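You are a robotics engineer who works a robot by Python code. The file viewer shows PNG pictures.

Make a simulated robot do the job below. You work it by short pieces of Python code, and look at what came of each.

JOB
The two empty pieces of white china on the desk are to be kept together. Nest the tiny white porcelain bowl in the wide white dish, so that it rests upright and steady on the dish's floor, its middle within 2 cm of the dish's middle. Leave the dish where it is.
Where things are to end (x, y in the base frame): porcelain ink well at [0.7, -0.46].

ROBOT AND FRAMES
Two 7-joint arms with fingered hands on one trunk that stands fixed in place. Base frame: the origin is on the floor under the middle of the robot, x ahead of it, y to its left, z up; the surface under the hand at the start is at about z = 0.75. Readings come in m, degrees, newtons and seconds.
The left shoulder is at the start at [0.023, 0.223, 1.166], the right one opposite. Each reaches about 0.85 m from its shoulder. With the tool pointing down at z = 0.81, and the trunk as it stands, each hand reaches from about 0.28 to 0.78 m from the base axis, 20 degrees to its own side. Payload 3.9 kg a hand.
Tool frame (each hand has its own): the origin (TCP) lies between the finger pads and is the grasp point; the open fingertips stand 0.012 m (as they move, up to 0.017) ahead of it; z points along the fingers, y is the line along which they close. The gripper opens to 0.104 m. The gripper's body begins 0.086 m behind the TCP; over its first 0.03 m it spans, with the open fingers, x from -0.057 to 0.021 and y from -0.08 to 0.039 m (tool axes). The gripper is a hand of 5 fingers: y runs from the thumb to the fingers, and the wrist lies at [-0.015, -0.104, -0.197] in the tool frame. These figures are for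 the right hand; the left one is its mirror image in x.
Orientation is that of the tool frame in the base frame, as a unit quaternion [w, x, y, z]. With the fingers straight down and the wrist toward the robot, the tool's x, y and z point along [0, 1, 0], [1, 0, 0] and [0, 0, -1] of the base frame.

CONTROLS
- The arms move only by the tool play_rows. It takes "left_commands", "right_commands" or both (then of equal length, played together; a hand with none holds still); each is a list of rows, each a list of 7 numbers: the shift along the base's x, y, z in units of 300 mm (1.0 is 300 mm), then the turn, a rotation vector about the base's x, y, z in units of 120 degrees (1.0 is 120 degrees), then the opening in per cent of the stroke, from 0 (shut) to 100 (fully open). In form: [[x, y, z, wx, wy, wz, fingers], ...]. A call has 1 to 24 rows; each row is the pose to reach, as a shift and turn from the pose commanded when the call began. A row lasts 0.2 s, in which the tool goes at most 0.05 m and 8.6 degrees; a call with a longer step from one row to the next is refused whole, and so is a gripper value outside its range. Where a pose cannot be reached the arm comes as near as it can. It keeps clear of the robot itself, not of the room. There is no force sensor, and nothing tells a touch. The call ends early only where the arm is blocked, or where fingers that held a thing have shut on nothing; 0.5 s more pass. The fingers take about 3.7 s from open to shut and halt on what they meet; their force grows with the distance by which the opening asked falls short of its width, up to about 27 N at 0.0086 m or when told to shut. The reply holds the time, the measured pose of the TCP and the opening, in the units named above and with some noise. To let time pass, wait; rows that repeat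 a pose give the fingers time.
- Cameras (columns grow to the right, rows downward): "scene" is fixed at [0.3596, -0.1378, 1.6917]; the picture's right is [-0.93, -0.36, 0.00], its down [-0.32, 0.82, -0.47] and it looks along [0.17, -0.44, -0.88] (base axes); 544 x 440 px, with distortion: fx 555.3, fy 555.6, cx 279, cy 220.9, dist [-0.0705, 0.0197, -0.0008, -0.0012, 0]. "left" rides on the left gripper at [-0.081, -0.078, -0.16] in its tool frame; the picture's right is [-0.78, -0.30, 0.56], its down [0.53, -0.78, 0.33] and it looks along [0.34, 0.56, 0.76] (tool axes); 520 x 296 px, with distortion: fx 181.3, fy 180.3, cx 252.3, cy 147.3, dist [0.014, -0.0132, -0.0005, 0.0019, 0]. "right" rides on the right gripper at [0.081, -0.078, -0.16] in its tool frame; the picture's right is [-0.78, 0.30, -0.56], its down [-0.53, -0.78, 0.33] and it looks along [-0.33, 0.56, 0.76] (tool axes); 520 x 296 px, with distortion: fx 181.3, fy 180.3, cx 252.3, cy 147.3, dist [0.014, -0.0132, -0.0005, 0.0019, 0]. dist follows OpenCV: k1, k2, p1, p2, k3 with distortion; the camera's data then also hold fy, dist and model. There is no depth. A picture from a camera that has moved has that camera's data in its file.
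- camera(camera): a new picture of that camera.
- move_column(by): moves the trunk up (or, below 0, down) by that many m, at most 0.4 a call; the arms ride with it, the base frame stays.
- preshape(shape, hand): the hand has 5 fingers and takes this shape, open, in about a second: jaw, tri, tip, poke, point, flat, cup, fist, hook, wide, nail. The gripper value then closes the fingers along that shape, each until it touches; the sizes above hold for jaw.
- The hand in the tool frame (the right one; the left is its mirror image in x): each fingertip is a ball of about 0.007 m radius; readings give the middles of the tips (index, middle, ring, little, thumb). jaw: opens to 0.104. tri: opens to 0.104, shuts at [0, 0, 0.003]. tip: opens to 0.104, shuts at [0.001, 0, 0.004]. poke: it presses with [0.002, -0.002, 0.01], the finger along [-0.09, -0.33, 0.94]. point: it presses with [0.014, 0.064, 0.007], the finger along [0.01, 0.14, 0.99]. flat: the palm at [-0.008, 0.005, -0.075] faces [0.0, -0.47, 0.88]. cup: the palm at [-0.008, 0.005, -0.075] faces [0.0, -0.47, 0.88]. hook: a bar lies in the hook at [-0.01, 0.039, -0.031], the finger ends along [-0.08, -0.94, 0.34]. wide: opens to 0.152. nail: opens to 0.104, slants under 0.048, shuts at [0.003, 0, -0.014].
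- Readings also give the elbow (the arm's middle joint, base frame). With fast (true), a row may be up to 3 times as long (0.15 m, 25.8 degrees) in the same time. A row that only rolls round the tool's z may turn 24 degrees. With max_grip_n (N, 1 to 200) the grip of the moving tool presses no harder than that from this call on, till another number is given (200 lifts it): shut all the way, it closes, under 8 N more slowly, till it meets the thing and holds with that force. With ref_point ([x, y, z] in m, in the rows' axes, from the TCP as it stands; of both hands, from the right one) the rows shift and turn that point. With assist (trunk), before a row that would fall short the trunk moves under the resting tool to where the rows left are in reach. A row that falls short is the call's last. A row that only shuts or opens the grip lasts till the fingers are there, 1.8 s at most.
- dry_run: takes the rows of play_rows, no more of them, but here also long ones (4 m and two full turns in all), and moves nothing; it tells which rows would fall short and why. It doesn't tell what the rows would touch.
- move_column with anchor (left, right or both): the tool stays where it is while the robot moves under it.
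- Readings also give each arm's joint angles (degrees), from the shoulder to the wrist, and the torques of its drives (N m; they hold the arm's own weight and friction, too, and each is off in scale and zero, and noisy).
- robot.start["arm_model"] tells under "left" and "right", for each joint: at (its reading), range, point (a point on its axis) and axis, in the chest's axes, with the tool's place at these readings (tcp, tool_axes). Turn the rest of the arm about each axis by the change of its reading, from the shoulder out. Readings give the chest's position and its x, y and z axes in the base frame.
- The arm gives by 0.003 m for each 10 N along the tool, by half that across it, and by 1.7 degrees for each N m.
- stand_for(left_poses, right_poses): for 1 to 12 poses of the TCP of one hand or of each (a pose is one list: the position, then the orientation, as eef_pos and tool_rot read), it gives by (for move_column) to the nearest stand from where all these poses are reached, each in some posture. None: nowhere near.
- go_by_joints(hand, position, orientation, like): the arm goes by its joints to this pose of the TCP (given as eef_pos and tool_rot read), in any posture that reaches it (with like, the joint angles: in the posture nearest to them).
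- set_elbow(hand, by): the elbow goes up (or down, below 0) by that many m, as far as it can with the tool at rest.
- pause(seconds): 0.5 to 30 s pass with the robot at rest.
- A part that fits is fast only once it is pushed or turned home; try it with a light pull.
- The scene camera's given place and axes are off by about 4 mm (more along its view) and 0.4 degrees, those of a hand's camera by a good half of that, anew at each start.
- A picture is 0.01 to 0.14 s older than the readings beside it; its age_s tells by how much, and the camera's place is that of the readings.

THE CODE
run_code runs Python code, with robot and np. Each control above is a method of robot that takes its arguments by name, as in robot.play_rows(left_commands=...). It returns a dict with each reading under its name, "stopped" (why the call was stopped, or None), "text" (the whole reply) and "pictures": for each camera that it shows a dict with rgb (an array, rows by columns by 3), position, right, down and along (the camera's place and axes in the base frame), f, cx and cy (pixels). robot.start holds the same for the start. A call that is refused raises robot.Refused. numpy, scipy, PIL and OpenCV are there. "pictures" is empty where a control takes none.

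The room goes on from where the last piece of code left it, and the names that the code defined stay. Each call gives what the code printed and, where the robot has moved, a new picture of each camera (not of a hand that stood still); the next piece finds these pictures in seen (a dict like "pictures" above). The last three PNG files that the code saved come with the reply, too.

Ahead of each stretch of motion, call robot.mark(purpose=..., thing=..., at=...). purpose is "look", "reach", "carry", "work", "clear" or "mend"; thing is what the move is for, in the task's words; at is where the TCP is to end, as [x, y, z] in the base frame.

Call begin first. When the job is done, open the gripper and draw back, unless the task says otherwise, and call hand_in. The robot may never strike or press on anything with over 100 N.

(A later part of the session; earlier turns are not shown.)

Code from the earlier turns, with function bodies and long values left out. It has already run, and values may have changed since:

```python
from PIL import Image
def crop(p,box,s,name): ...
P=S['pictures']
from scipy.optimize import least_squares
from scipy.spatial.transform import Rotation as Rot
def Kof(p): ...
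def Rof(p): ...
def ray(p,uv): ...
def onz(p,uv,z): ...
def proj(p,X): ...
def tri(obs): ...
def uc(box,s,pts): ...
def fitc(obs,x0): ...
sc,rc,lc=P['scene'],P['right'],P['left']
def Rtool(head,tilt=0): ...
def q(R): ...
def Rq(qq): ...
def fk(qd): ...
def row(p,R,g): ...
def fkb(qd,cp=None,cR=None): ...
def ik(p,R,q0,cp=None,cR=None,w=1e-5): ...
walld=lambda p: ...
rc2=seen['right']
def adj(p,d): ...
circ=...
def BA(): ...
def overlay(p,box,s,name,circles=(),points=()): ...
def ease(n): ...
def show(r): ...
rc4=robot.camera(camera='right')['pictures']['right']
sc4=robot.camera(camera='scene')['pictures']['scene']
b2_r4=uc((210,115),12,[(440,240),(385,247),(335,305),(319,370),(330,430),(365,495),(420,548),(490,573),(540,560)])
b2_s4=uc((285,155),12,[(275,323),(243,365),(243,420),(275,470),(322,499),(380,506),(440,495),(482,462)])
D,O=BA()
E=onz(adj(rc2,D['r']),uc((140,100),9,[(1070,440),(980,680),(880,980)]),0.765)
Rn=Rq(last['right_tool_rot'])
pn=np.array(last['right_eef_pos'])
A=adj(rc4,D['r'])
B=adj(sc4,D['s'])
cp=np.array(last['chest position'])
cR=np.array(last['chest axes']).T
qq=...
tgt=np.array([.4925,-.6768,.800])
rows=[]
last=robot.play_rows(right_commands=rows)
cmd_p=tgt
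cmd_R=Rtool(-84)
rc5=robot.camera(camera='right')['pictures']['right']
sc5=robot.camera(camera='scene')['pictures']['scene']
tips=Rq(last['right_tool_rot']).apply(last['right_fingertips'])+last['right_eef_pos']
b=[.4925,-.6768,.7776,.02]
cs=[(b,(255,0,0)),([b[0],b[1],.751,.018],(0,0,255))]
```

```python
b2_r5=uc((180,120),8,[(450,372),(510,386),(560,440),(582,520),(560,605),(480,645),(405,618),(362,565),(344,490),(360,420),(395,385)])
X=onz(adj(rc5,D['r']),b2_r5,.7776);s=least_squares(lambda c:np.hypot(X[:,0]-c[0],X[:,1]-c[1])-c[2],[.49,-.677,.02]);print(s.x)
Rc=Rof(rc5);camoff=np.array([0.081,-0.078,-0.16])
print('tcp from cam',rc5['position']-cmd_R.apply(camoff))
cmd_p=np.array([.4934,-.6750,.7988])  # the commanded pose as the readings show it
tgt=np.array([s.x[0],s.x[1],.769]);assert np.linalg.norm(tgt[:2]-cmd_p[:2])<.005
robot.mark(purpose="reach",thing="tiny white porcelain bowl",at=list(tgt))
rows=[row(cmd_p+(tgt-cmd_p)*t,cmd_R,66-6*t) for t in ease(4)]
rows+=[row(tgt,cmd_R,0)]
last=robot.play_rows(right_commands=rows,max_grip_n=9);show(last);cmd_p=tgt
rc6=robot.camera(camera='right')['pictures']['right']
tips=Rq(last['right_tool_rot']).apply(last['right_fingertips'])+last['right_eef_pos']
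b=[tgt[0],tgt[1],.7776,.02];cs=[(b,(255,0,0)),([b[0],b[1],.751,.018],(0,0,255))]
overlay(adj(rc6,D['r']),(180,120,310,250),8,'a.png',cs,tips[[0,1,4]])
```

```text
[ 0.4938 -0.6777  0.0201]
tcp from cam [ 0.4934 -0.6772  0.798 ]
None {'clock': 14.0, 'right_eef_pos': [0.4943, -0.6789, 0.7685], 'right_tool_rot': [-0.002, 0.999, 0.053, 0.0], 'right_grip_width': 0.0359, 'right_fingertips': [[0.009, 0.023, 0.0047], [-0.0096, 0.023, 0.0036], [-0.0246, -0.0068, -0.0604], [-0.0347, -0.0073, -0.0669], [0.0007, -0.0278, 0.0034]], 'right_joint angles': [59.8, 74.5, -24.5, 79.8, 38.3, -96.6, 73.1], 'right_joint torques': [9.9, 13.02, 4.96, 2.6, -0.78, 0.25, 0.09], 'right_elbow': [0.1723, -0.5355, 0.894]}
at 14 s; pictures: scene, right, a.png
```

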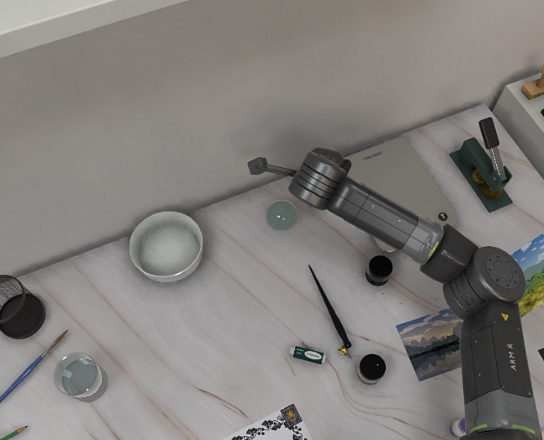

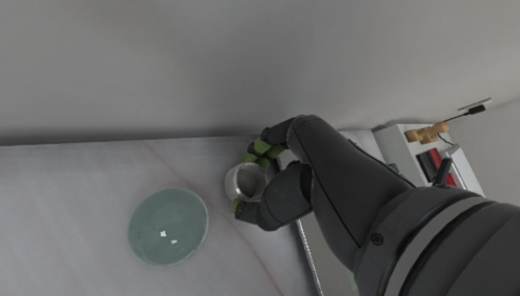

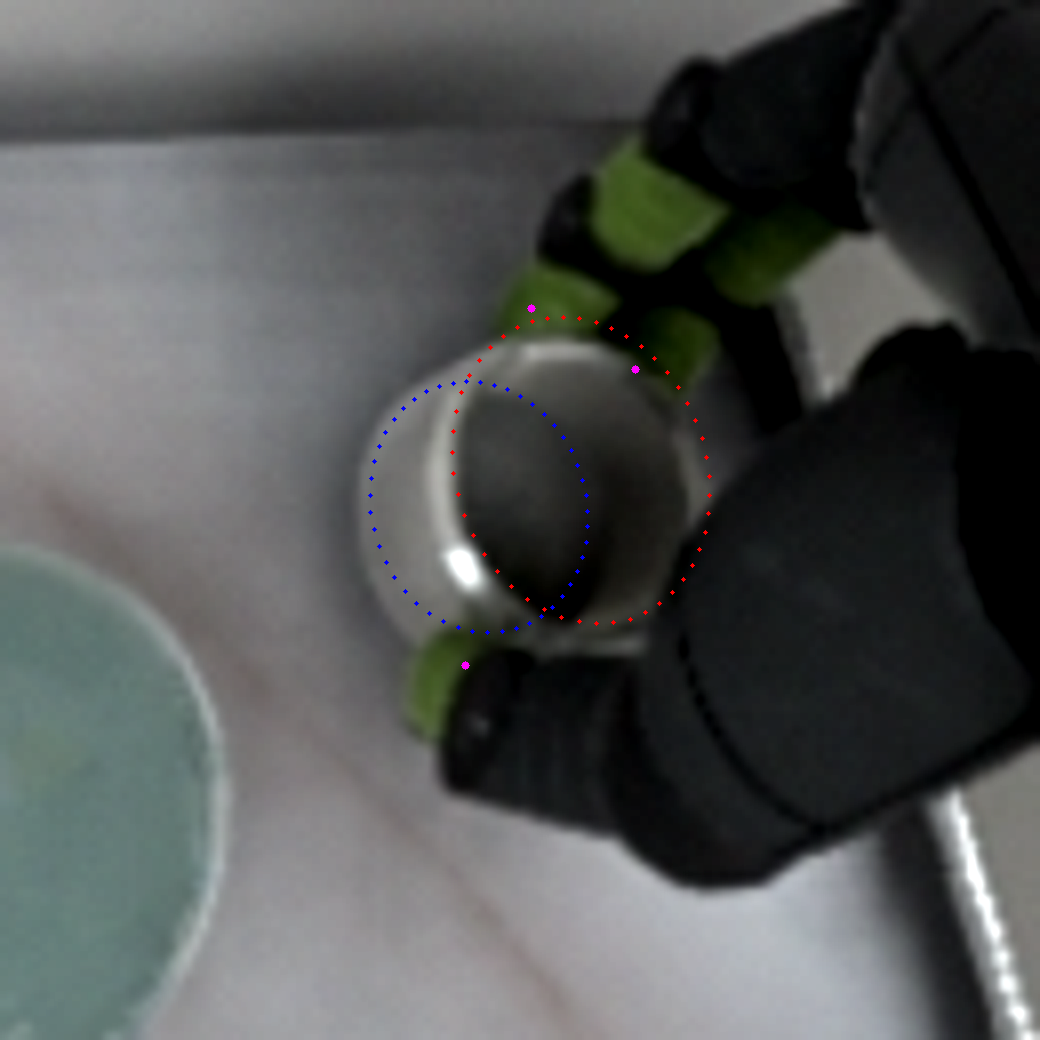

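```python
cp=np.array(last['chest position']);cR=np.array(last['chest axes']).T
def minnorm(qq,path):
    qq=np.array(qq,float);out=[]
    for p,R in path:
        for it in range(4):
            def e(x):
                pp,RR,_=fkb(x,cp,cR);return np.r_[pp-p,Rot.from_matrix(RR@R.as_matrix().T).as_rotvec()]
            e0=e(qq);J=np.array([(e(qq+1e-3*np.eye(7)[i])-e0)/1e-3 for i in range(7)]).T
            qq=qq-np.linalg.pinv(J)@e0
        out.append(np.r_[qq,fkb(qq,cp,cR)[2][3]])
    return np.array(out)
np.set_printoptions(precision=3)
a=np.array([.453,-.637,.807]);b_=np.array([.4935,-.6755,.7985])
print(minnorm([54.7,105.4,-39.6,98,73.8,-60.7,51.3],[(a+(b_-a)*t,Rtool(-45-39*t)) for t in np.linspace(0,1,20)])[-1])
from scipy.special import comb
def bez(Pn,t): n=len(Pn)-1;return sum(comb(n,i)*t**i*(1-t)**(n-i)*np.array(Pn[i]) for i in range(n+1))
end=np.array([.6985,-.4615,.828])
ctrl=[cmd_p,cmd_p+[0,0,.07],cmd_p+[-.015,.03,.10],end+[-.06,-.0,.035],end+[-.005,.005,.025],end]
for h in (-45,-60,-70):
    path=[(bez(ctrl,t),Rtool(-84+(h+84)*max(0,(t-.1)/.9))) for t in ease(18)]
    o=minnorm(last['right_joint angles'],path+[(end-[0,0,.055],Rtool(h))]);print(h);print(o[[3,6,9,12,15,17,18]])
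print(np.array([p for p,R in path]))
```

```text
[ 65.328  74.516 -25.989  79.741  37.821 -99.998  70.781   0.183  -0.537   0.9  ]
-45
[[  65.554   73.979  -24.366   80.529   37.155 -101.261   69.182    0.185   -0.536    0.899]
 [  73.939   69.304  -25.817   84.752   35.587 -106.777   62.686    0.213   -0.527    0.897]
 [  85.153   54.435  -32.724   81.786   29.359 -109.646   58.582    0.29    -0.484    0.889]
 [  90.829   43.229  -37.761   71.076   26.663 -102.564   53.223    0.341   -0.439    0.893]
 [  90.785   41.401  -38.379   66.908   28.057  -96.216   47.889    0.347   -0.431    0.891]
 [  90.252   41.669  -38.232   66.856   28.707  -94.994   46.689    0.345   -0.432    0.889]
 [  83.523   42.545  -38.213   68.524   28.331  -90.117   49.809    0.333   -0.436    0.862]]
-60
[[  65.758   73.795  -24.442   80.401   36.883 -101.564   69.434    0.186   -0.536    0.898]
 [  75.314   67.932  -26.609   83.729   33.344 -109.148   65.177    0.22    -0.524    0.896]
 [  86.902   52.181  -34.129   79.354   25.595 -113.515   64.144    0.301   -0.475    0.891]
 [  93.007   40.005  -39.518   66.92    21.534 -107.456   62.094    0.354   -0.424    0.899]
 [  93.317   37.576  -40.485   62.189   21.639 -101.994   59.365    0.362   -0.413    0.898]
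 [  92.845   37.746  -40.429   62.172   21.954 -101.044   58.781    0.361   -0.414    0.896]
 [  86.298   38.564  -40.302   63.927   21.842  -96.779   62.196    0.351   -0.417    0.868]]
-70
[[  65.894   73.673  -24.493   80.314   36.702 -101.765   69.602    0.186   -0.535    0.898]
 [  76.218   67.024  -27.127   82.959   31.891 -110.676   66.797    0.225   -0.521    0.895]
 [  88.087   50.631  -34.983   77.358   23.236 -115.958   67.695    0.309   -0.469    0.893]
 [  94.624   37.637  -40.497   63.135   18.448 -110.408   67.638    0.363   -0.413    0.904]
 [  95.345   34.602  -41.633   57.346   17.882 -105.402   66.363    0.374   -0.398    0.905]
 [  94.949   34.663  -41.624   57.21    18.024 -104.624   66.109    0.373   -0.399    0.903]
 [  88.491   35.444  -41.35    59.08    18.132 -100.761   69.622    0.364   -0.403    0.874]]
[[ 0.494 -0.678  0.772]
 [ 0.494 -0.677  0.781]
 [ 0.494 -0.676  0.793]
 [ 0.495 -0.671  0.807]
 [ 0.498 -0.661  0.821]
 [ 0.507 -0.645  0.834]
 [ 0.522 -0.621  0.844]
 [ 0.545 -0.592  0.852]
 [ 0.572 -0.559  0.856]
 [ 0.602 -0.528  0.856]
 [ 0.631 -0.501  0.855]
 [ 0.655 -0.481  0.851]
 [ 0.674 -0.469  0.847]
 [ 0.687 -0.463  0.842]
 [ 0.694 -0.461  0.836]
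 [ 0.697 -0.461  0.832]
 [ 0.698 -0.461  0.829]
 [ 0.699 -0.462  0.828]]
at 14 s; pictures: none, as the robot has not moved
```

```python
print('jar2',tri([(adj(sc,D['s']),(372,367)),(adj(rc,D['r']),(125.5,193.5))]))
print('jar1',tri([(adj(sc,D['s']),uc((250,170),7,(915,672))),(adj(rc,D['r']),uc((190,50),6,(193,985)))]))
qq=np.array(last['right_joint angles'],float);p0,R0,_=fkb(qq,cp,cR)
def e(x):
    pp,RR,_=fkb(x,cp,cR);return np.r_[pp-p0,Rot.from_matrix(RR@R0.T).as_rotvec()]
z0=fkb(qq,cp,cR)[2][3][2]
while fkb(qq,cp,cR)[2][3][2]<z0+.05:
    e0=e(qq);J=np.array([(e(qq+1e-3*np.eye(7)[i])-e0)/1e-3 for i in range(7)]).T
    n=np.linalg.svd(J)[2][-1]
    if fkb(qq+n*.1,cp,cR)[2][3][2]<fkb(qq,cp,cR)[2][3][2]: n=-n
    qq=qq+n*.5-np.linalg.pinv(J)@e0
print(qq)
h=-62
path=[(bez(ctrl,t),Rtool(-84+(h+84)*max(0,(t-.1)/.9))) for t in ease(18)]
o=minnorm(qq,path+[(end-[0,0,.055],Rtool(h))]);print(o[[3,6,9,12,15,17,18]])
print([round((1.259-(p[0]-p[1]))/2**.5,3) for p,R in path])
```

```text
jar2 (array([ 0.295, -0.386,  0.793]), [array([-0.1, -0.1]), array([-0.2,  0.1])])
jar1 (array([ 0.333, -0.558,  0.797]), [array([-0. ,  0.1]), array([0.1, 0. ])])
[ 95.152  81.348 -71.717  79.795  50.583 -89.197  80.641]
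[[  99.024   80.793  -69.512   80.379   49.811  -94.281   77.287    0.171   -0.544    0.947]
 [ 103.355   75.977  -67.457   83.577   49.003 -101.12    75.401    0.198   -0.537    0.951]
 [ 106.296   60.524  -68.122   78.976   46.34  -105.379   77.547    0.277   -0.499    0.953]
 [ 107.441   46.827  -70.02    66.227   43.796 -100.772   75.071    0.338   -0.449    0.956]
 [ 106.642   43.774  -70.575   61.331   43.504  -95.826   71.851    0.35    -0.436    0.952]
 [ 106.213   43.929  -70.593   61.3     43.613  -94.875   71.288    0.349   -0.437    0.95 ]
 [ 100.499   44.986  -71.346   63.073   42.907  -90.463   75.165    0.344   -0.442    0.925]]
[np.float64(0.062), np.float64(0.062), np.float64(0.063), np.float64(0.066), np.float64(0.07), np.float64(0.076), np.float64(0.082), np.float64(0.087), np.float64(0.09), np.float64(0.091), np.float64(0.09), np.float64(0.086), np.float64(0.082), np.float64(0.077), np.float64(0.074), np.float64(0.072), np.float64(0.07), np.float64(0.07)]
at 14 s; pictures: none, as the robot has not moved
```

```python
robot.mark(purpose="carry",thing="tiny white porcelain bowl",at=[.700,-.464,.773])
r=robot.set_elbow(hand="right",by=0.04);show(r)
assert r['stopped'] is None and r['right_grip_width']>.03
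cmd_p=(np.array(r['right_eef_pos'])+cmd_p)/2
end=np.array([.6995,-.463,.826])
ctrl=[cmd_p,cmd_p+[0,0,.075],cmd_p+[-.015,.03,.10],end+[-.06,-.0,.035],end+[-.005,.005,.025],end]
h=-62
path=[(bez(ctrl,t),Rtool(-84+(h+84)*max(0,(t-.1)/.9))) for t in ease(18)]
last=robot.play_rows(right_commands=[row(p,R,0) for p,R in path]);show(last);cmd_p=end;cmd_R=Rtool(h)
rc7=robot.camera(camera='right')['pictures']['right']
sc7=robot.camera(camera='scene')['pictures']['scene']
d=O['dish'];pn=np.array(last['right_eef_pos'])
cs=[(d,(255,0,0)),([d[0],d[1],.755,.05],(0,0,255)),([pn[0],pn[1],pn[2]+.009,.02],(255,255,0))]
overlay(adj(rc7,D['r']),(150,110,320,260),6,'a.png',cs)
overlay(adj(sc7,D['s']),(100,170,240,300),7,'b.png',cs)
```

```text
None {'clock': 15.1, 'right_eef_pos': [0.4942, -0.679, 0.7686], 'right_tool_rot': [-0.002, 0.999, 0.053, 0.0], 'right_grip_width': 0.0358, 'right_fingertips': [[0.009, 0.023, 0.0047], [-0.0096, 0.023, 0.0036], [-0.0262, -0.0041, -0.0655], [-0.0367, -0.0056, -0.0698], [0.0001, -0.028, 0.0033]], 'right_joint angles': [81.9, 80.3, -55.2, 79.9, 47.7, -91.3, 78.9], 'right_joint torques': [9.21, 7.95, 5.58, 1.73, -0.7, 0.16, 0.09], 'right_elbow': [0.1673, -0.5408, 0.9311]}
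None {'clock': 19.2, 'right_eef_pos': [0.6999, -0.4637, 0.8262], 'right_tool_rot': [0.0, 0.971, 0.24, -0.003], 'right_grip_width': 0.0358, 'right_fingertips': [[0.009, 0.023, 0.0047], [-0.0096, 0.023, 0.0036], [-0.0262, -0.0041, -0.0655], [-0.0367, -0.0056, -0.0698], [0.0001, -0.028, 0.0033]], 'right_joint angles': [100.5, 41.8, -58.3, 61.0, 34.9, -98.1, 67.3], 'right_joint torques': [18.32, 1.61, 4.0, 3.39, -0.73, 0.4, 0.15], 'right_elbow': [0.3551, -0.4294, 0.9274]}
at 19 s; pictures: scene, right, a.png, b.png
```

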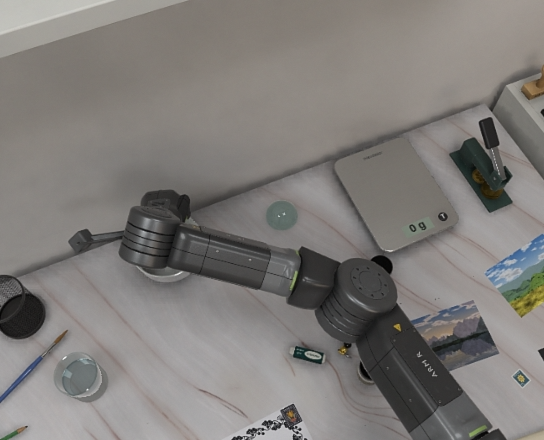

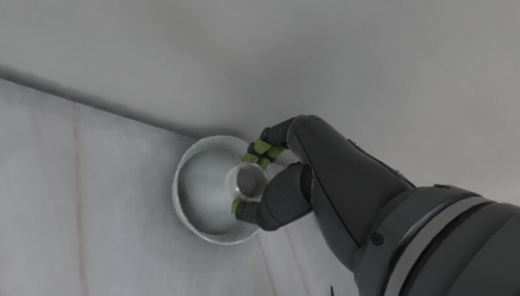

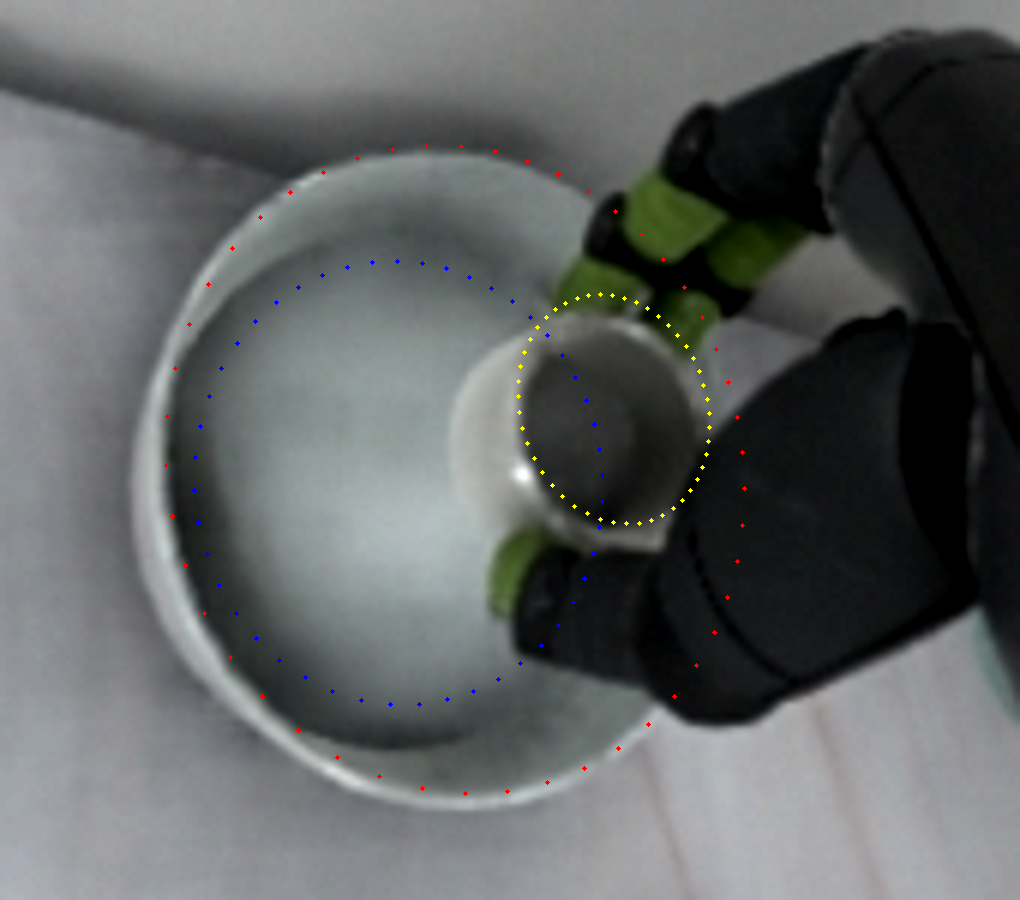

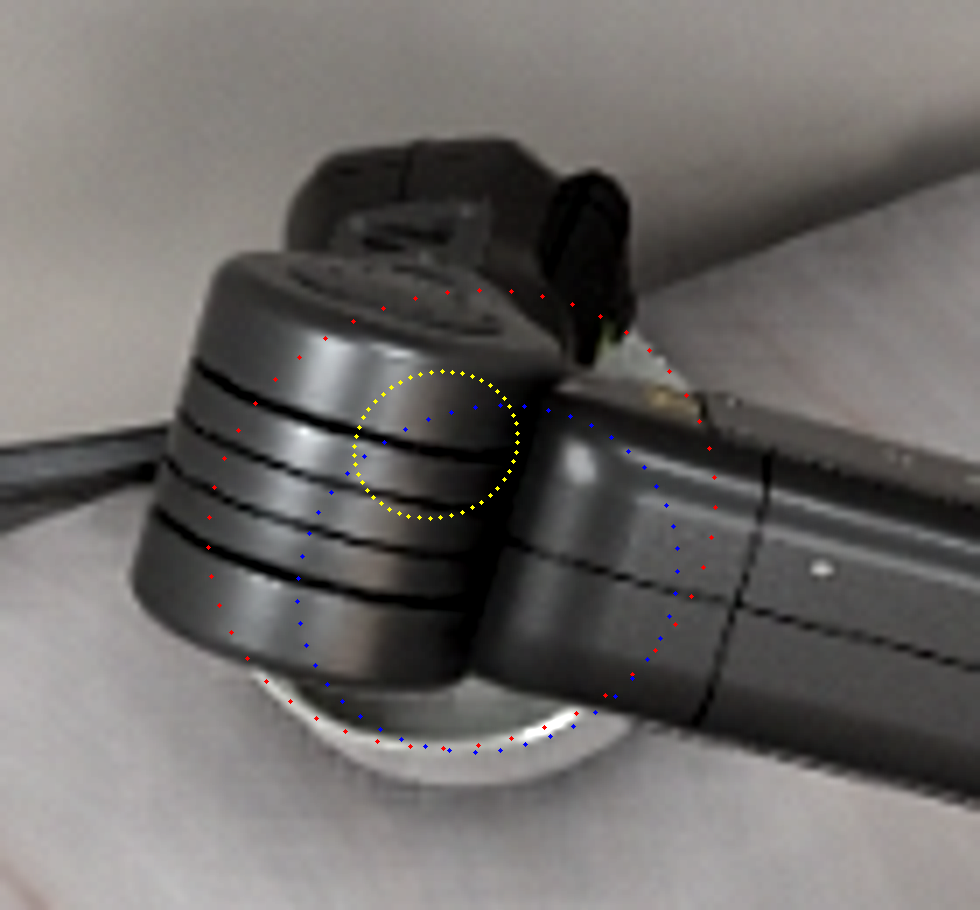

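```python
np.set_printoptions(precision=4)
d_r7=uc((150,110),6,[(440,153),(315,182),(220,255),(165,380),(162,500),(205,635),(280,730),(345,777),(470,803),(580,775),(640,730),(550,175)])
circ['dish'][1].append(('r',rc7,d_r7))
circ['bowl2'][1].append(('r',rc5,b2_r5))
f_r7=uc((150,110),6,[(400,744),(470,735),(330,735),(260,272),(330,232),(420,225),(200,335)])
f_s=uc((110,190),8,[(228,510),(260,380),(370,275),(500,252),(610,285),(690,365),(238,590)])
f_l=uc((400,0),8,[(160,285),(230,195),(340,125),(470,95),(600,100),(680,165),(705,240)])
f_r2=uc((0,0),8,[(20,220),(100,105),(220,35),(370,18),(550,62),(700,135),(800,220),(845,300)])
circ['floor']=([.702,-.464,.757,.056],[('r',rc7,f_r7),('s',sc,f_s),('l',lc,f_l),('r',rc2,f_r2)])
D2,O2=BA()
```

```text
rms 0.8666572124401453 max 3.098893525280206
[[-0.0032 -0.0003  0.0078  0.007  -0.0031  0.0067]
 [ 0.      0.002  -0.004  -0.0063 -0.0021 -0.0002]
 [ 0.0017  0.0007  0.0004  0.0095 -0.0003 -0.0019]]
bowl [ 0.4519 -0.6368  0.776   0.02  ] [0.0008 0.0009 0.0027 0.0002]
dish [ 0.7014 -0.4618  0.7913  0.0645] [0.0007 0.0008 0.0018 0.0001]
green [ 0.535  -0.604   0.7651  0.0307] [0.0011 0.0013 0.0032 0.0003]
bowl2 [ 0.4932 -0.678   0.7731  0.0205] [0.0006 0.0005 0.0022 0.0002]
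floor [ 0.7022 -0.4635  0.7576  0.0574] [0.0007 0.0009 0.0019 0.0002]
pen [ 0.4544 -0.5323  0.7528] [0.001  0.0011 0.0038]
stamp [ 0.3904 -0.2746  0.7485] [0.0009 0.0011 0.003 ]
at 19 s; pictures: none, as the robot has not moved
```

```python
def avg(n=4):
    rs=[robot.camera(camera='right') for _ in range(n)]
    ks=[k for k in('right_eef_pos','right_joint torques') if k in rs[0]]
    for k in ks: print(k,np.mean([r[k] for r in rs],0))
    p=dict(rs[-1]['pictures']['right']);p['rgb']=np.mean([r['pictures']['right']['rgb'] for r in rs],0).astype(np.uint8);return p
ra=avg()
tgt=np.array([.7008,-.4632,.7725])
robot.mark(purpose="carry",thing="tiny white porcelain bowl",at=list(tgt))
last=robot.play_rows(right_commands=[row(cmd_p+(tgt-cmd_p)*t,cmd_R,0) for t in (.1,.32,.56,.74,.86,.93,.97,1)]);show(last);cmd_p=tgt
rb=avg()
overlay(ra,(200,130,290,230),9,'a.png');overlay(rb,(200,130,290,230),9,'b.png')
```

```text
None {'clock': 21.3, 'right_eef_pos': [0.702, -0.464, 0.7732], 'right_tool_rot': [0.0, 0.971, 0.24, -0.002], 'right_grip_width': 0.0354, 'right_fingertips': [[0.0094, 0.0219, 0.0028], [-0.0079, 0.0232, 0.0037], [-0.0262, -0.0041, -0.0655], [-0.0367, -0.0056, -0.0698], [-0.001, -0.0286, 0.003]], 'right_joint angles': [95.3, 42.6, -59.7, 61.9, 35.1, -93.4, 71.0], 'right_joint torques': [17.5, 1.17, 3.75, 2.68, -0.67, 0.26, 0.07], 'right_elbow': [0.3469, -0.4322, 0.9089]}
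at 21 s; pictures: scene, right, a.png, b.png
```

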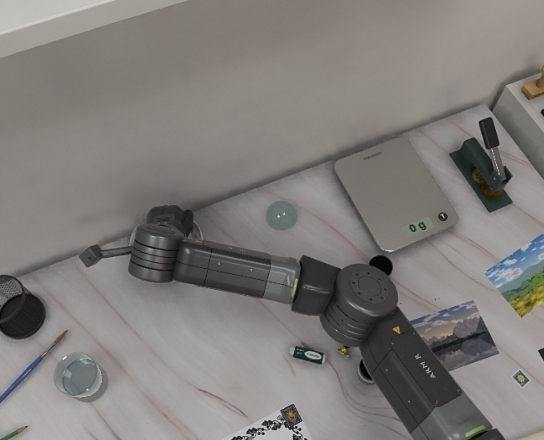

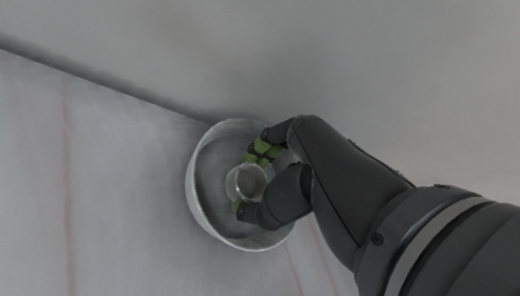

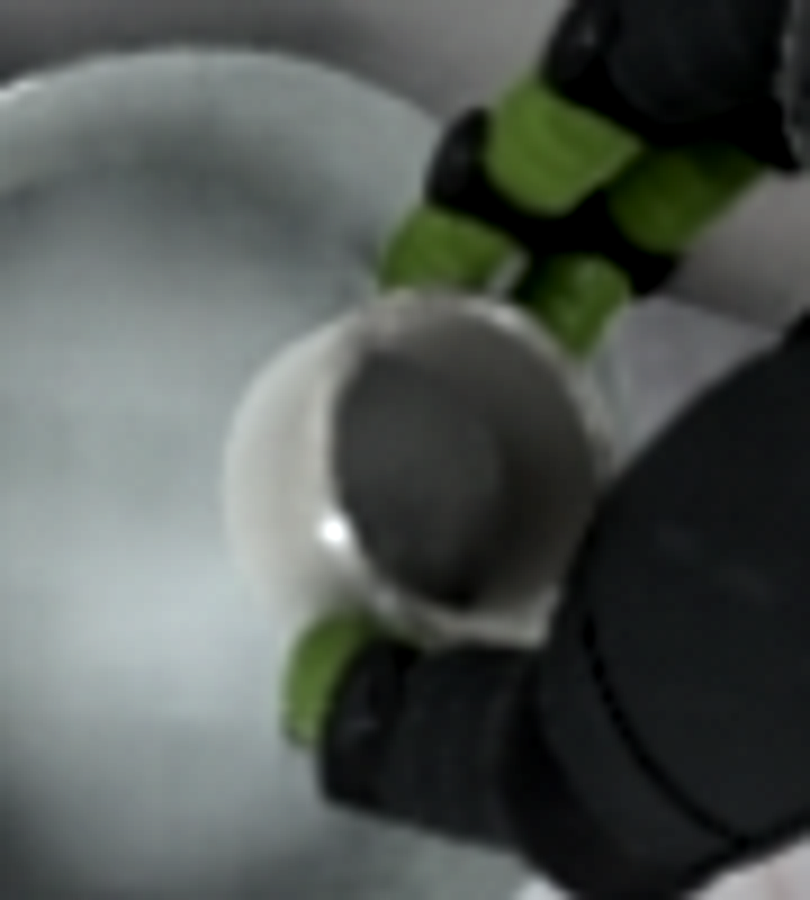

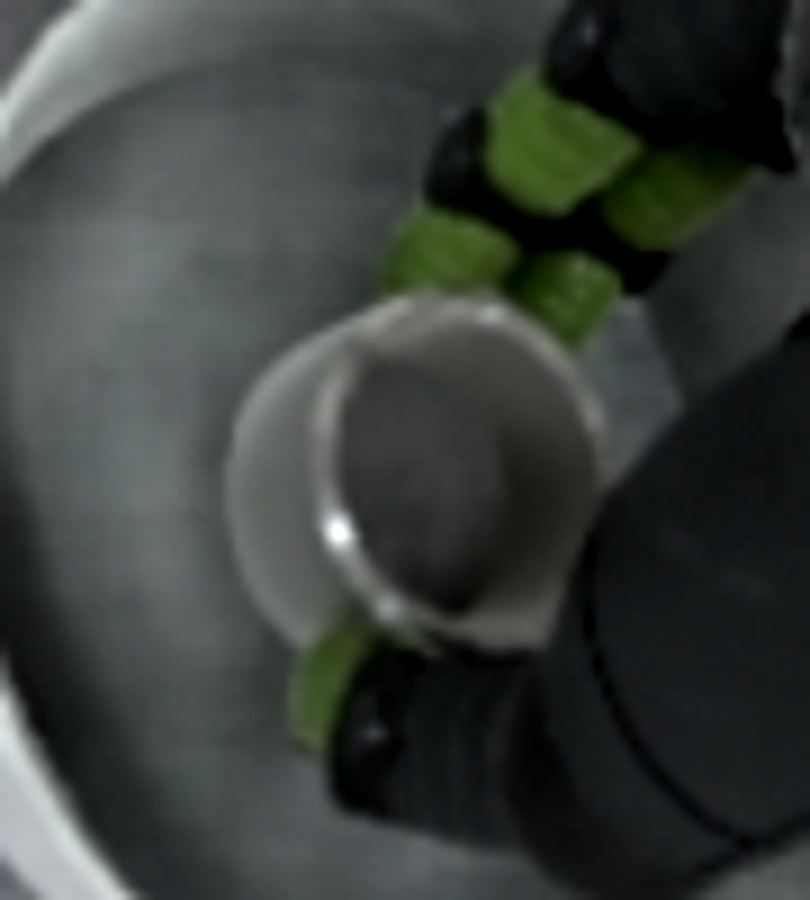

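```python
end=np.array([.58,-.515,.90])
robot.mark(purpose="clear",thing="tiny white porcelain bowl",at=list(end))
back=cmd_R.apply([0,-.003,0])
p1=cmd_p+back
rows=[row(cmd_p,cmd_R,50),row(p1+[0,0,.002],cmd_R,54),row(p1+[0,0,.010],cmd_R,54),row(p1+[0,0,.025],cmd_R,54),row(p1+[-.001,.001,.046],cmd_R,54)]
ctrl=[p1+[-.001,.001,.046],p1+[-.005,.005,.095],p1+[-.06,0,.125],end]
for t in (.17,.35,.53,.69,.83,.94,1): rows.append(row(bez(ctrl,t),Rtool(-62+12*t),54))
r=robot.dry_run(right_commands=rows);print(r['text'])
assert 'every row' in r['text']
last=robot.play_rows(right_commands=rows);show(last);cmd_p=end;cmd_R=Rtool(-50)
rc8=avg();sc8=robot.camera(camera='scene')['pictures']['scene']
d=O2['dish']
cs=[(d,(255,0,0)),([d[0],d[1],.781,.02],(255,255,0))]
u=proj(rc8,[d[:3]])[0].astype(int);print(u)
x0=max(0,u[0]-75);y0=max(0,u[1]-60)
overlay(adj(rc8,D2['r']),(x0,y0,x0+150,y0+130),7,'a.png',cs)
overlay(adj(sc8,D2['s']),(110,190,230,300),8,'b.png',cs)
```

```text
every row is in reach
right fingertips at the last pose, as now bent (base frame): [[0.601, -0.526, 0.897], [0.589, -0.538, 0.896], [0.558, -0.528, 0.966], [0.548, -0.534, 0.97], [0.561, -0.494, 0.897]]
None {'clock': 25.1, 'right_eef_pos': [0.582, -0.5158, 0.9005], 'right_tool_rot': [0.001, 0.94, 0.341, 0.001], 'right_grip_width': 0.055, 'right_fingertips': [[0.0095, 0.0352, 0.0036], [-0.0084, 0.0343, 0.0034], [-0.0245, -0.0069, -0.0554], [-0.0369, -0.0077, -0.062], [-0.001, -0.0368, 0.0029]], 'right_joint angles': [100.4, 65.5, -51.2, 88.5, 49.3, -103.9, 56.1], 'right_joint torques': [13.52, 1.17, 4.56, 1.56, -0.72, 0.32, 0.01], 'right_elbow': [0.2481, -0.5117, 0.9415]}
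[143 129]
at 25 s; pictures: scene, right, a.png, b.png
```

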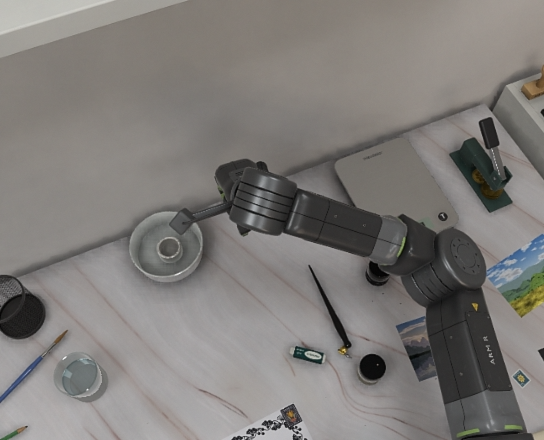

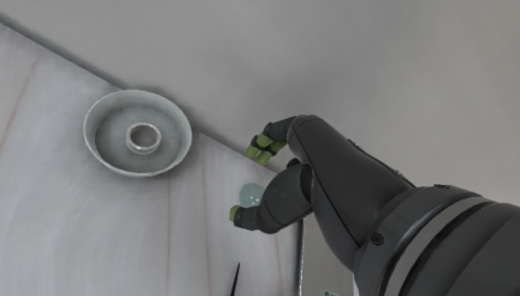

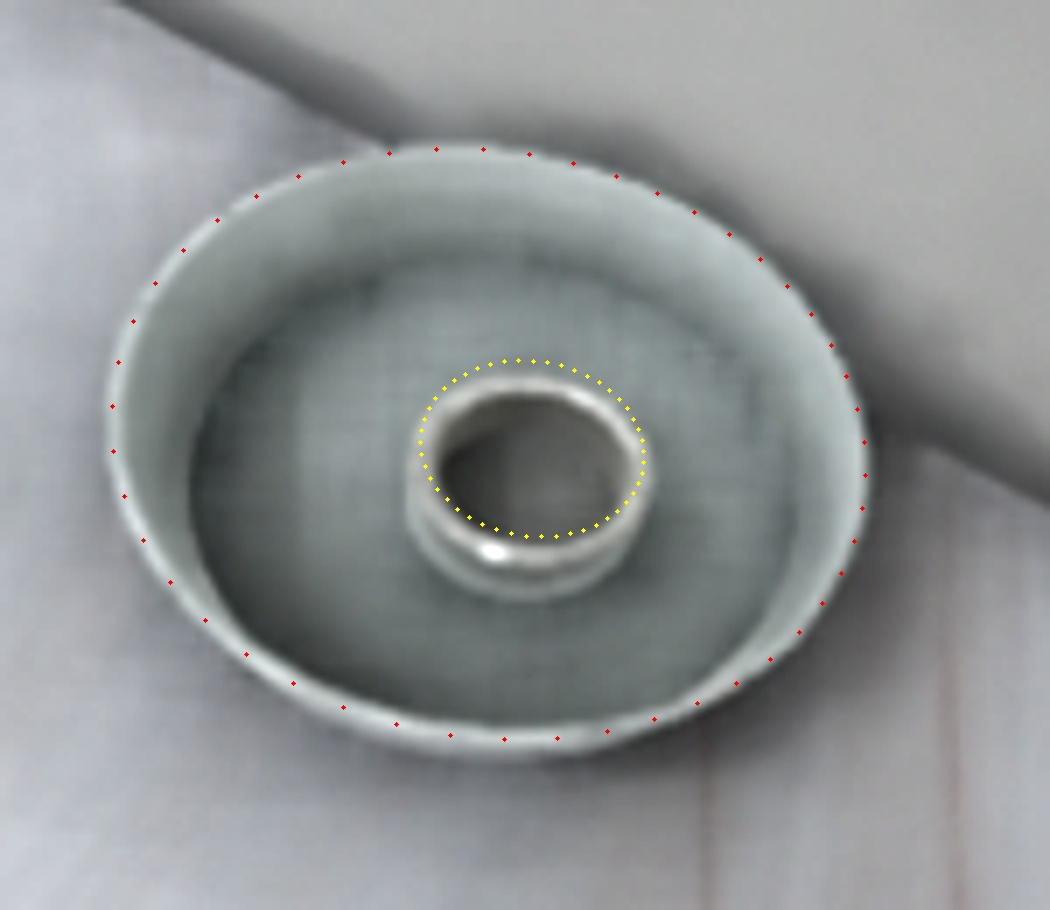

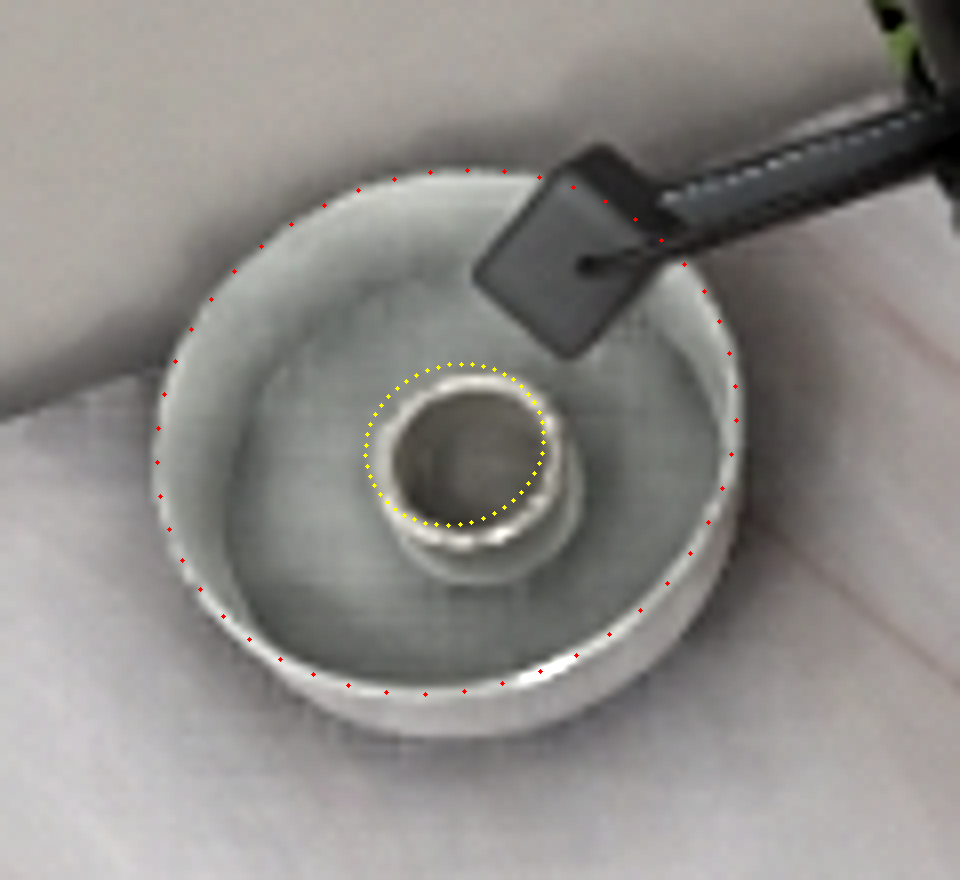

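```python
e_s=uc((110,190),8,[(480,381),(382,465),(462,541),(556,455),(535,400),(405,408),(402,520),(525,520)])
e_r=uc((x0,y0),7,[(520,383),(580,398),(643,475),(620,535),(550,558),(493,551),(425,470),(450,403)])
c,res=fitc([(adj(sc8,D2['s']),e_s),(adj(rc8,D2['r']),e_r)],[.7,-.46,.78,.02]);print(c,res,'offset',np.hypot(*(c[:2]-d[:2])))
sc9=robot.camera(camera='scene')['pictures']['scene']
print(np.abs(sc9['rgb'][230:268,150:188].astype(int)-sc8['rgb'][230:268,150:188]).mean())
Image.fromarray(np.hstack([sc['rgb'],sc9['rgb']])).resize((1632,660),Image.BICUBIC).save('a.png')
```

```text
[ 0.6988 -0.4616  0.7748  0.0201] 0.0008 offset 0.002646197457765468
0.8164819944598338
at 25 s; pictures: a.png
```

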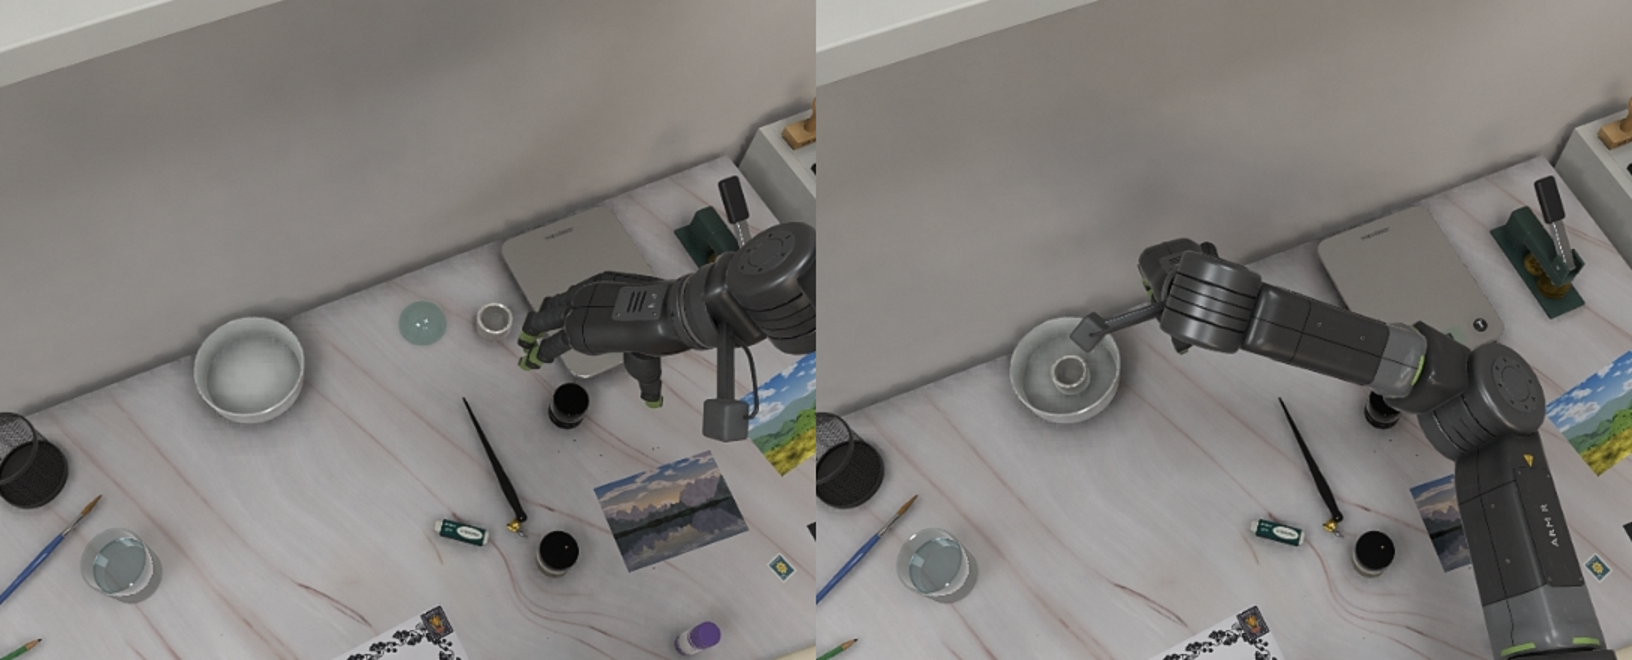

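Request:
hand_in()

```text
Handed in.
```

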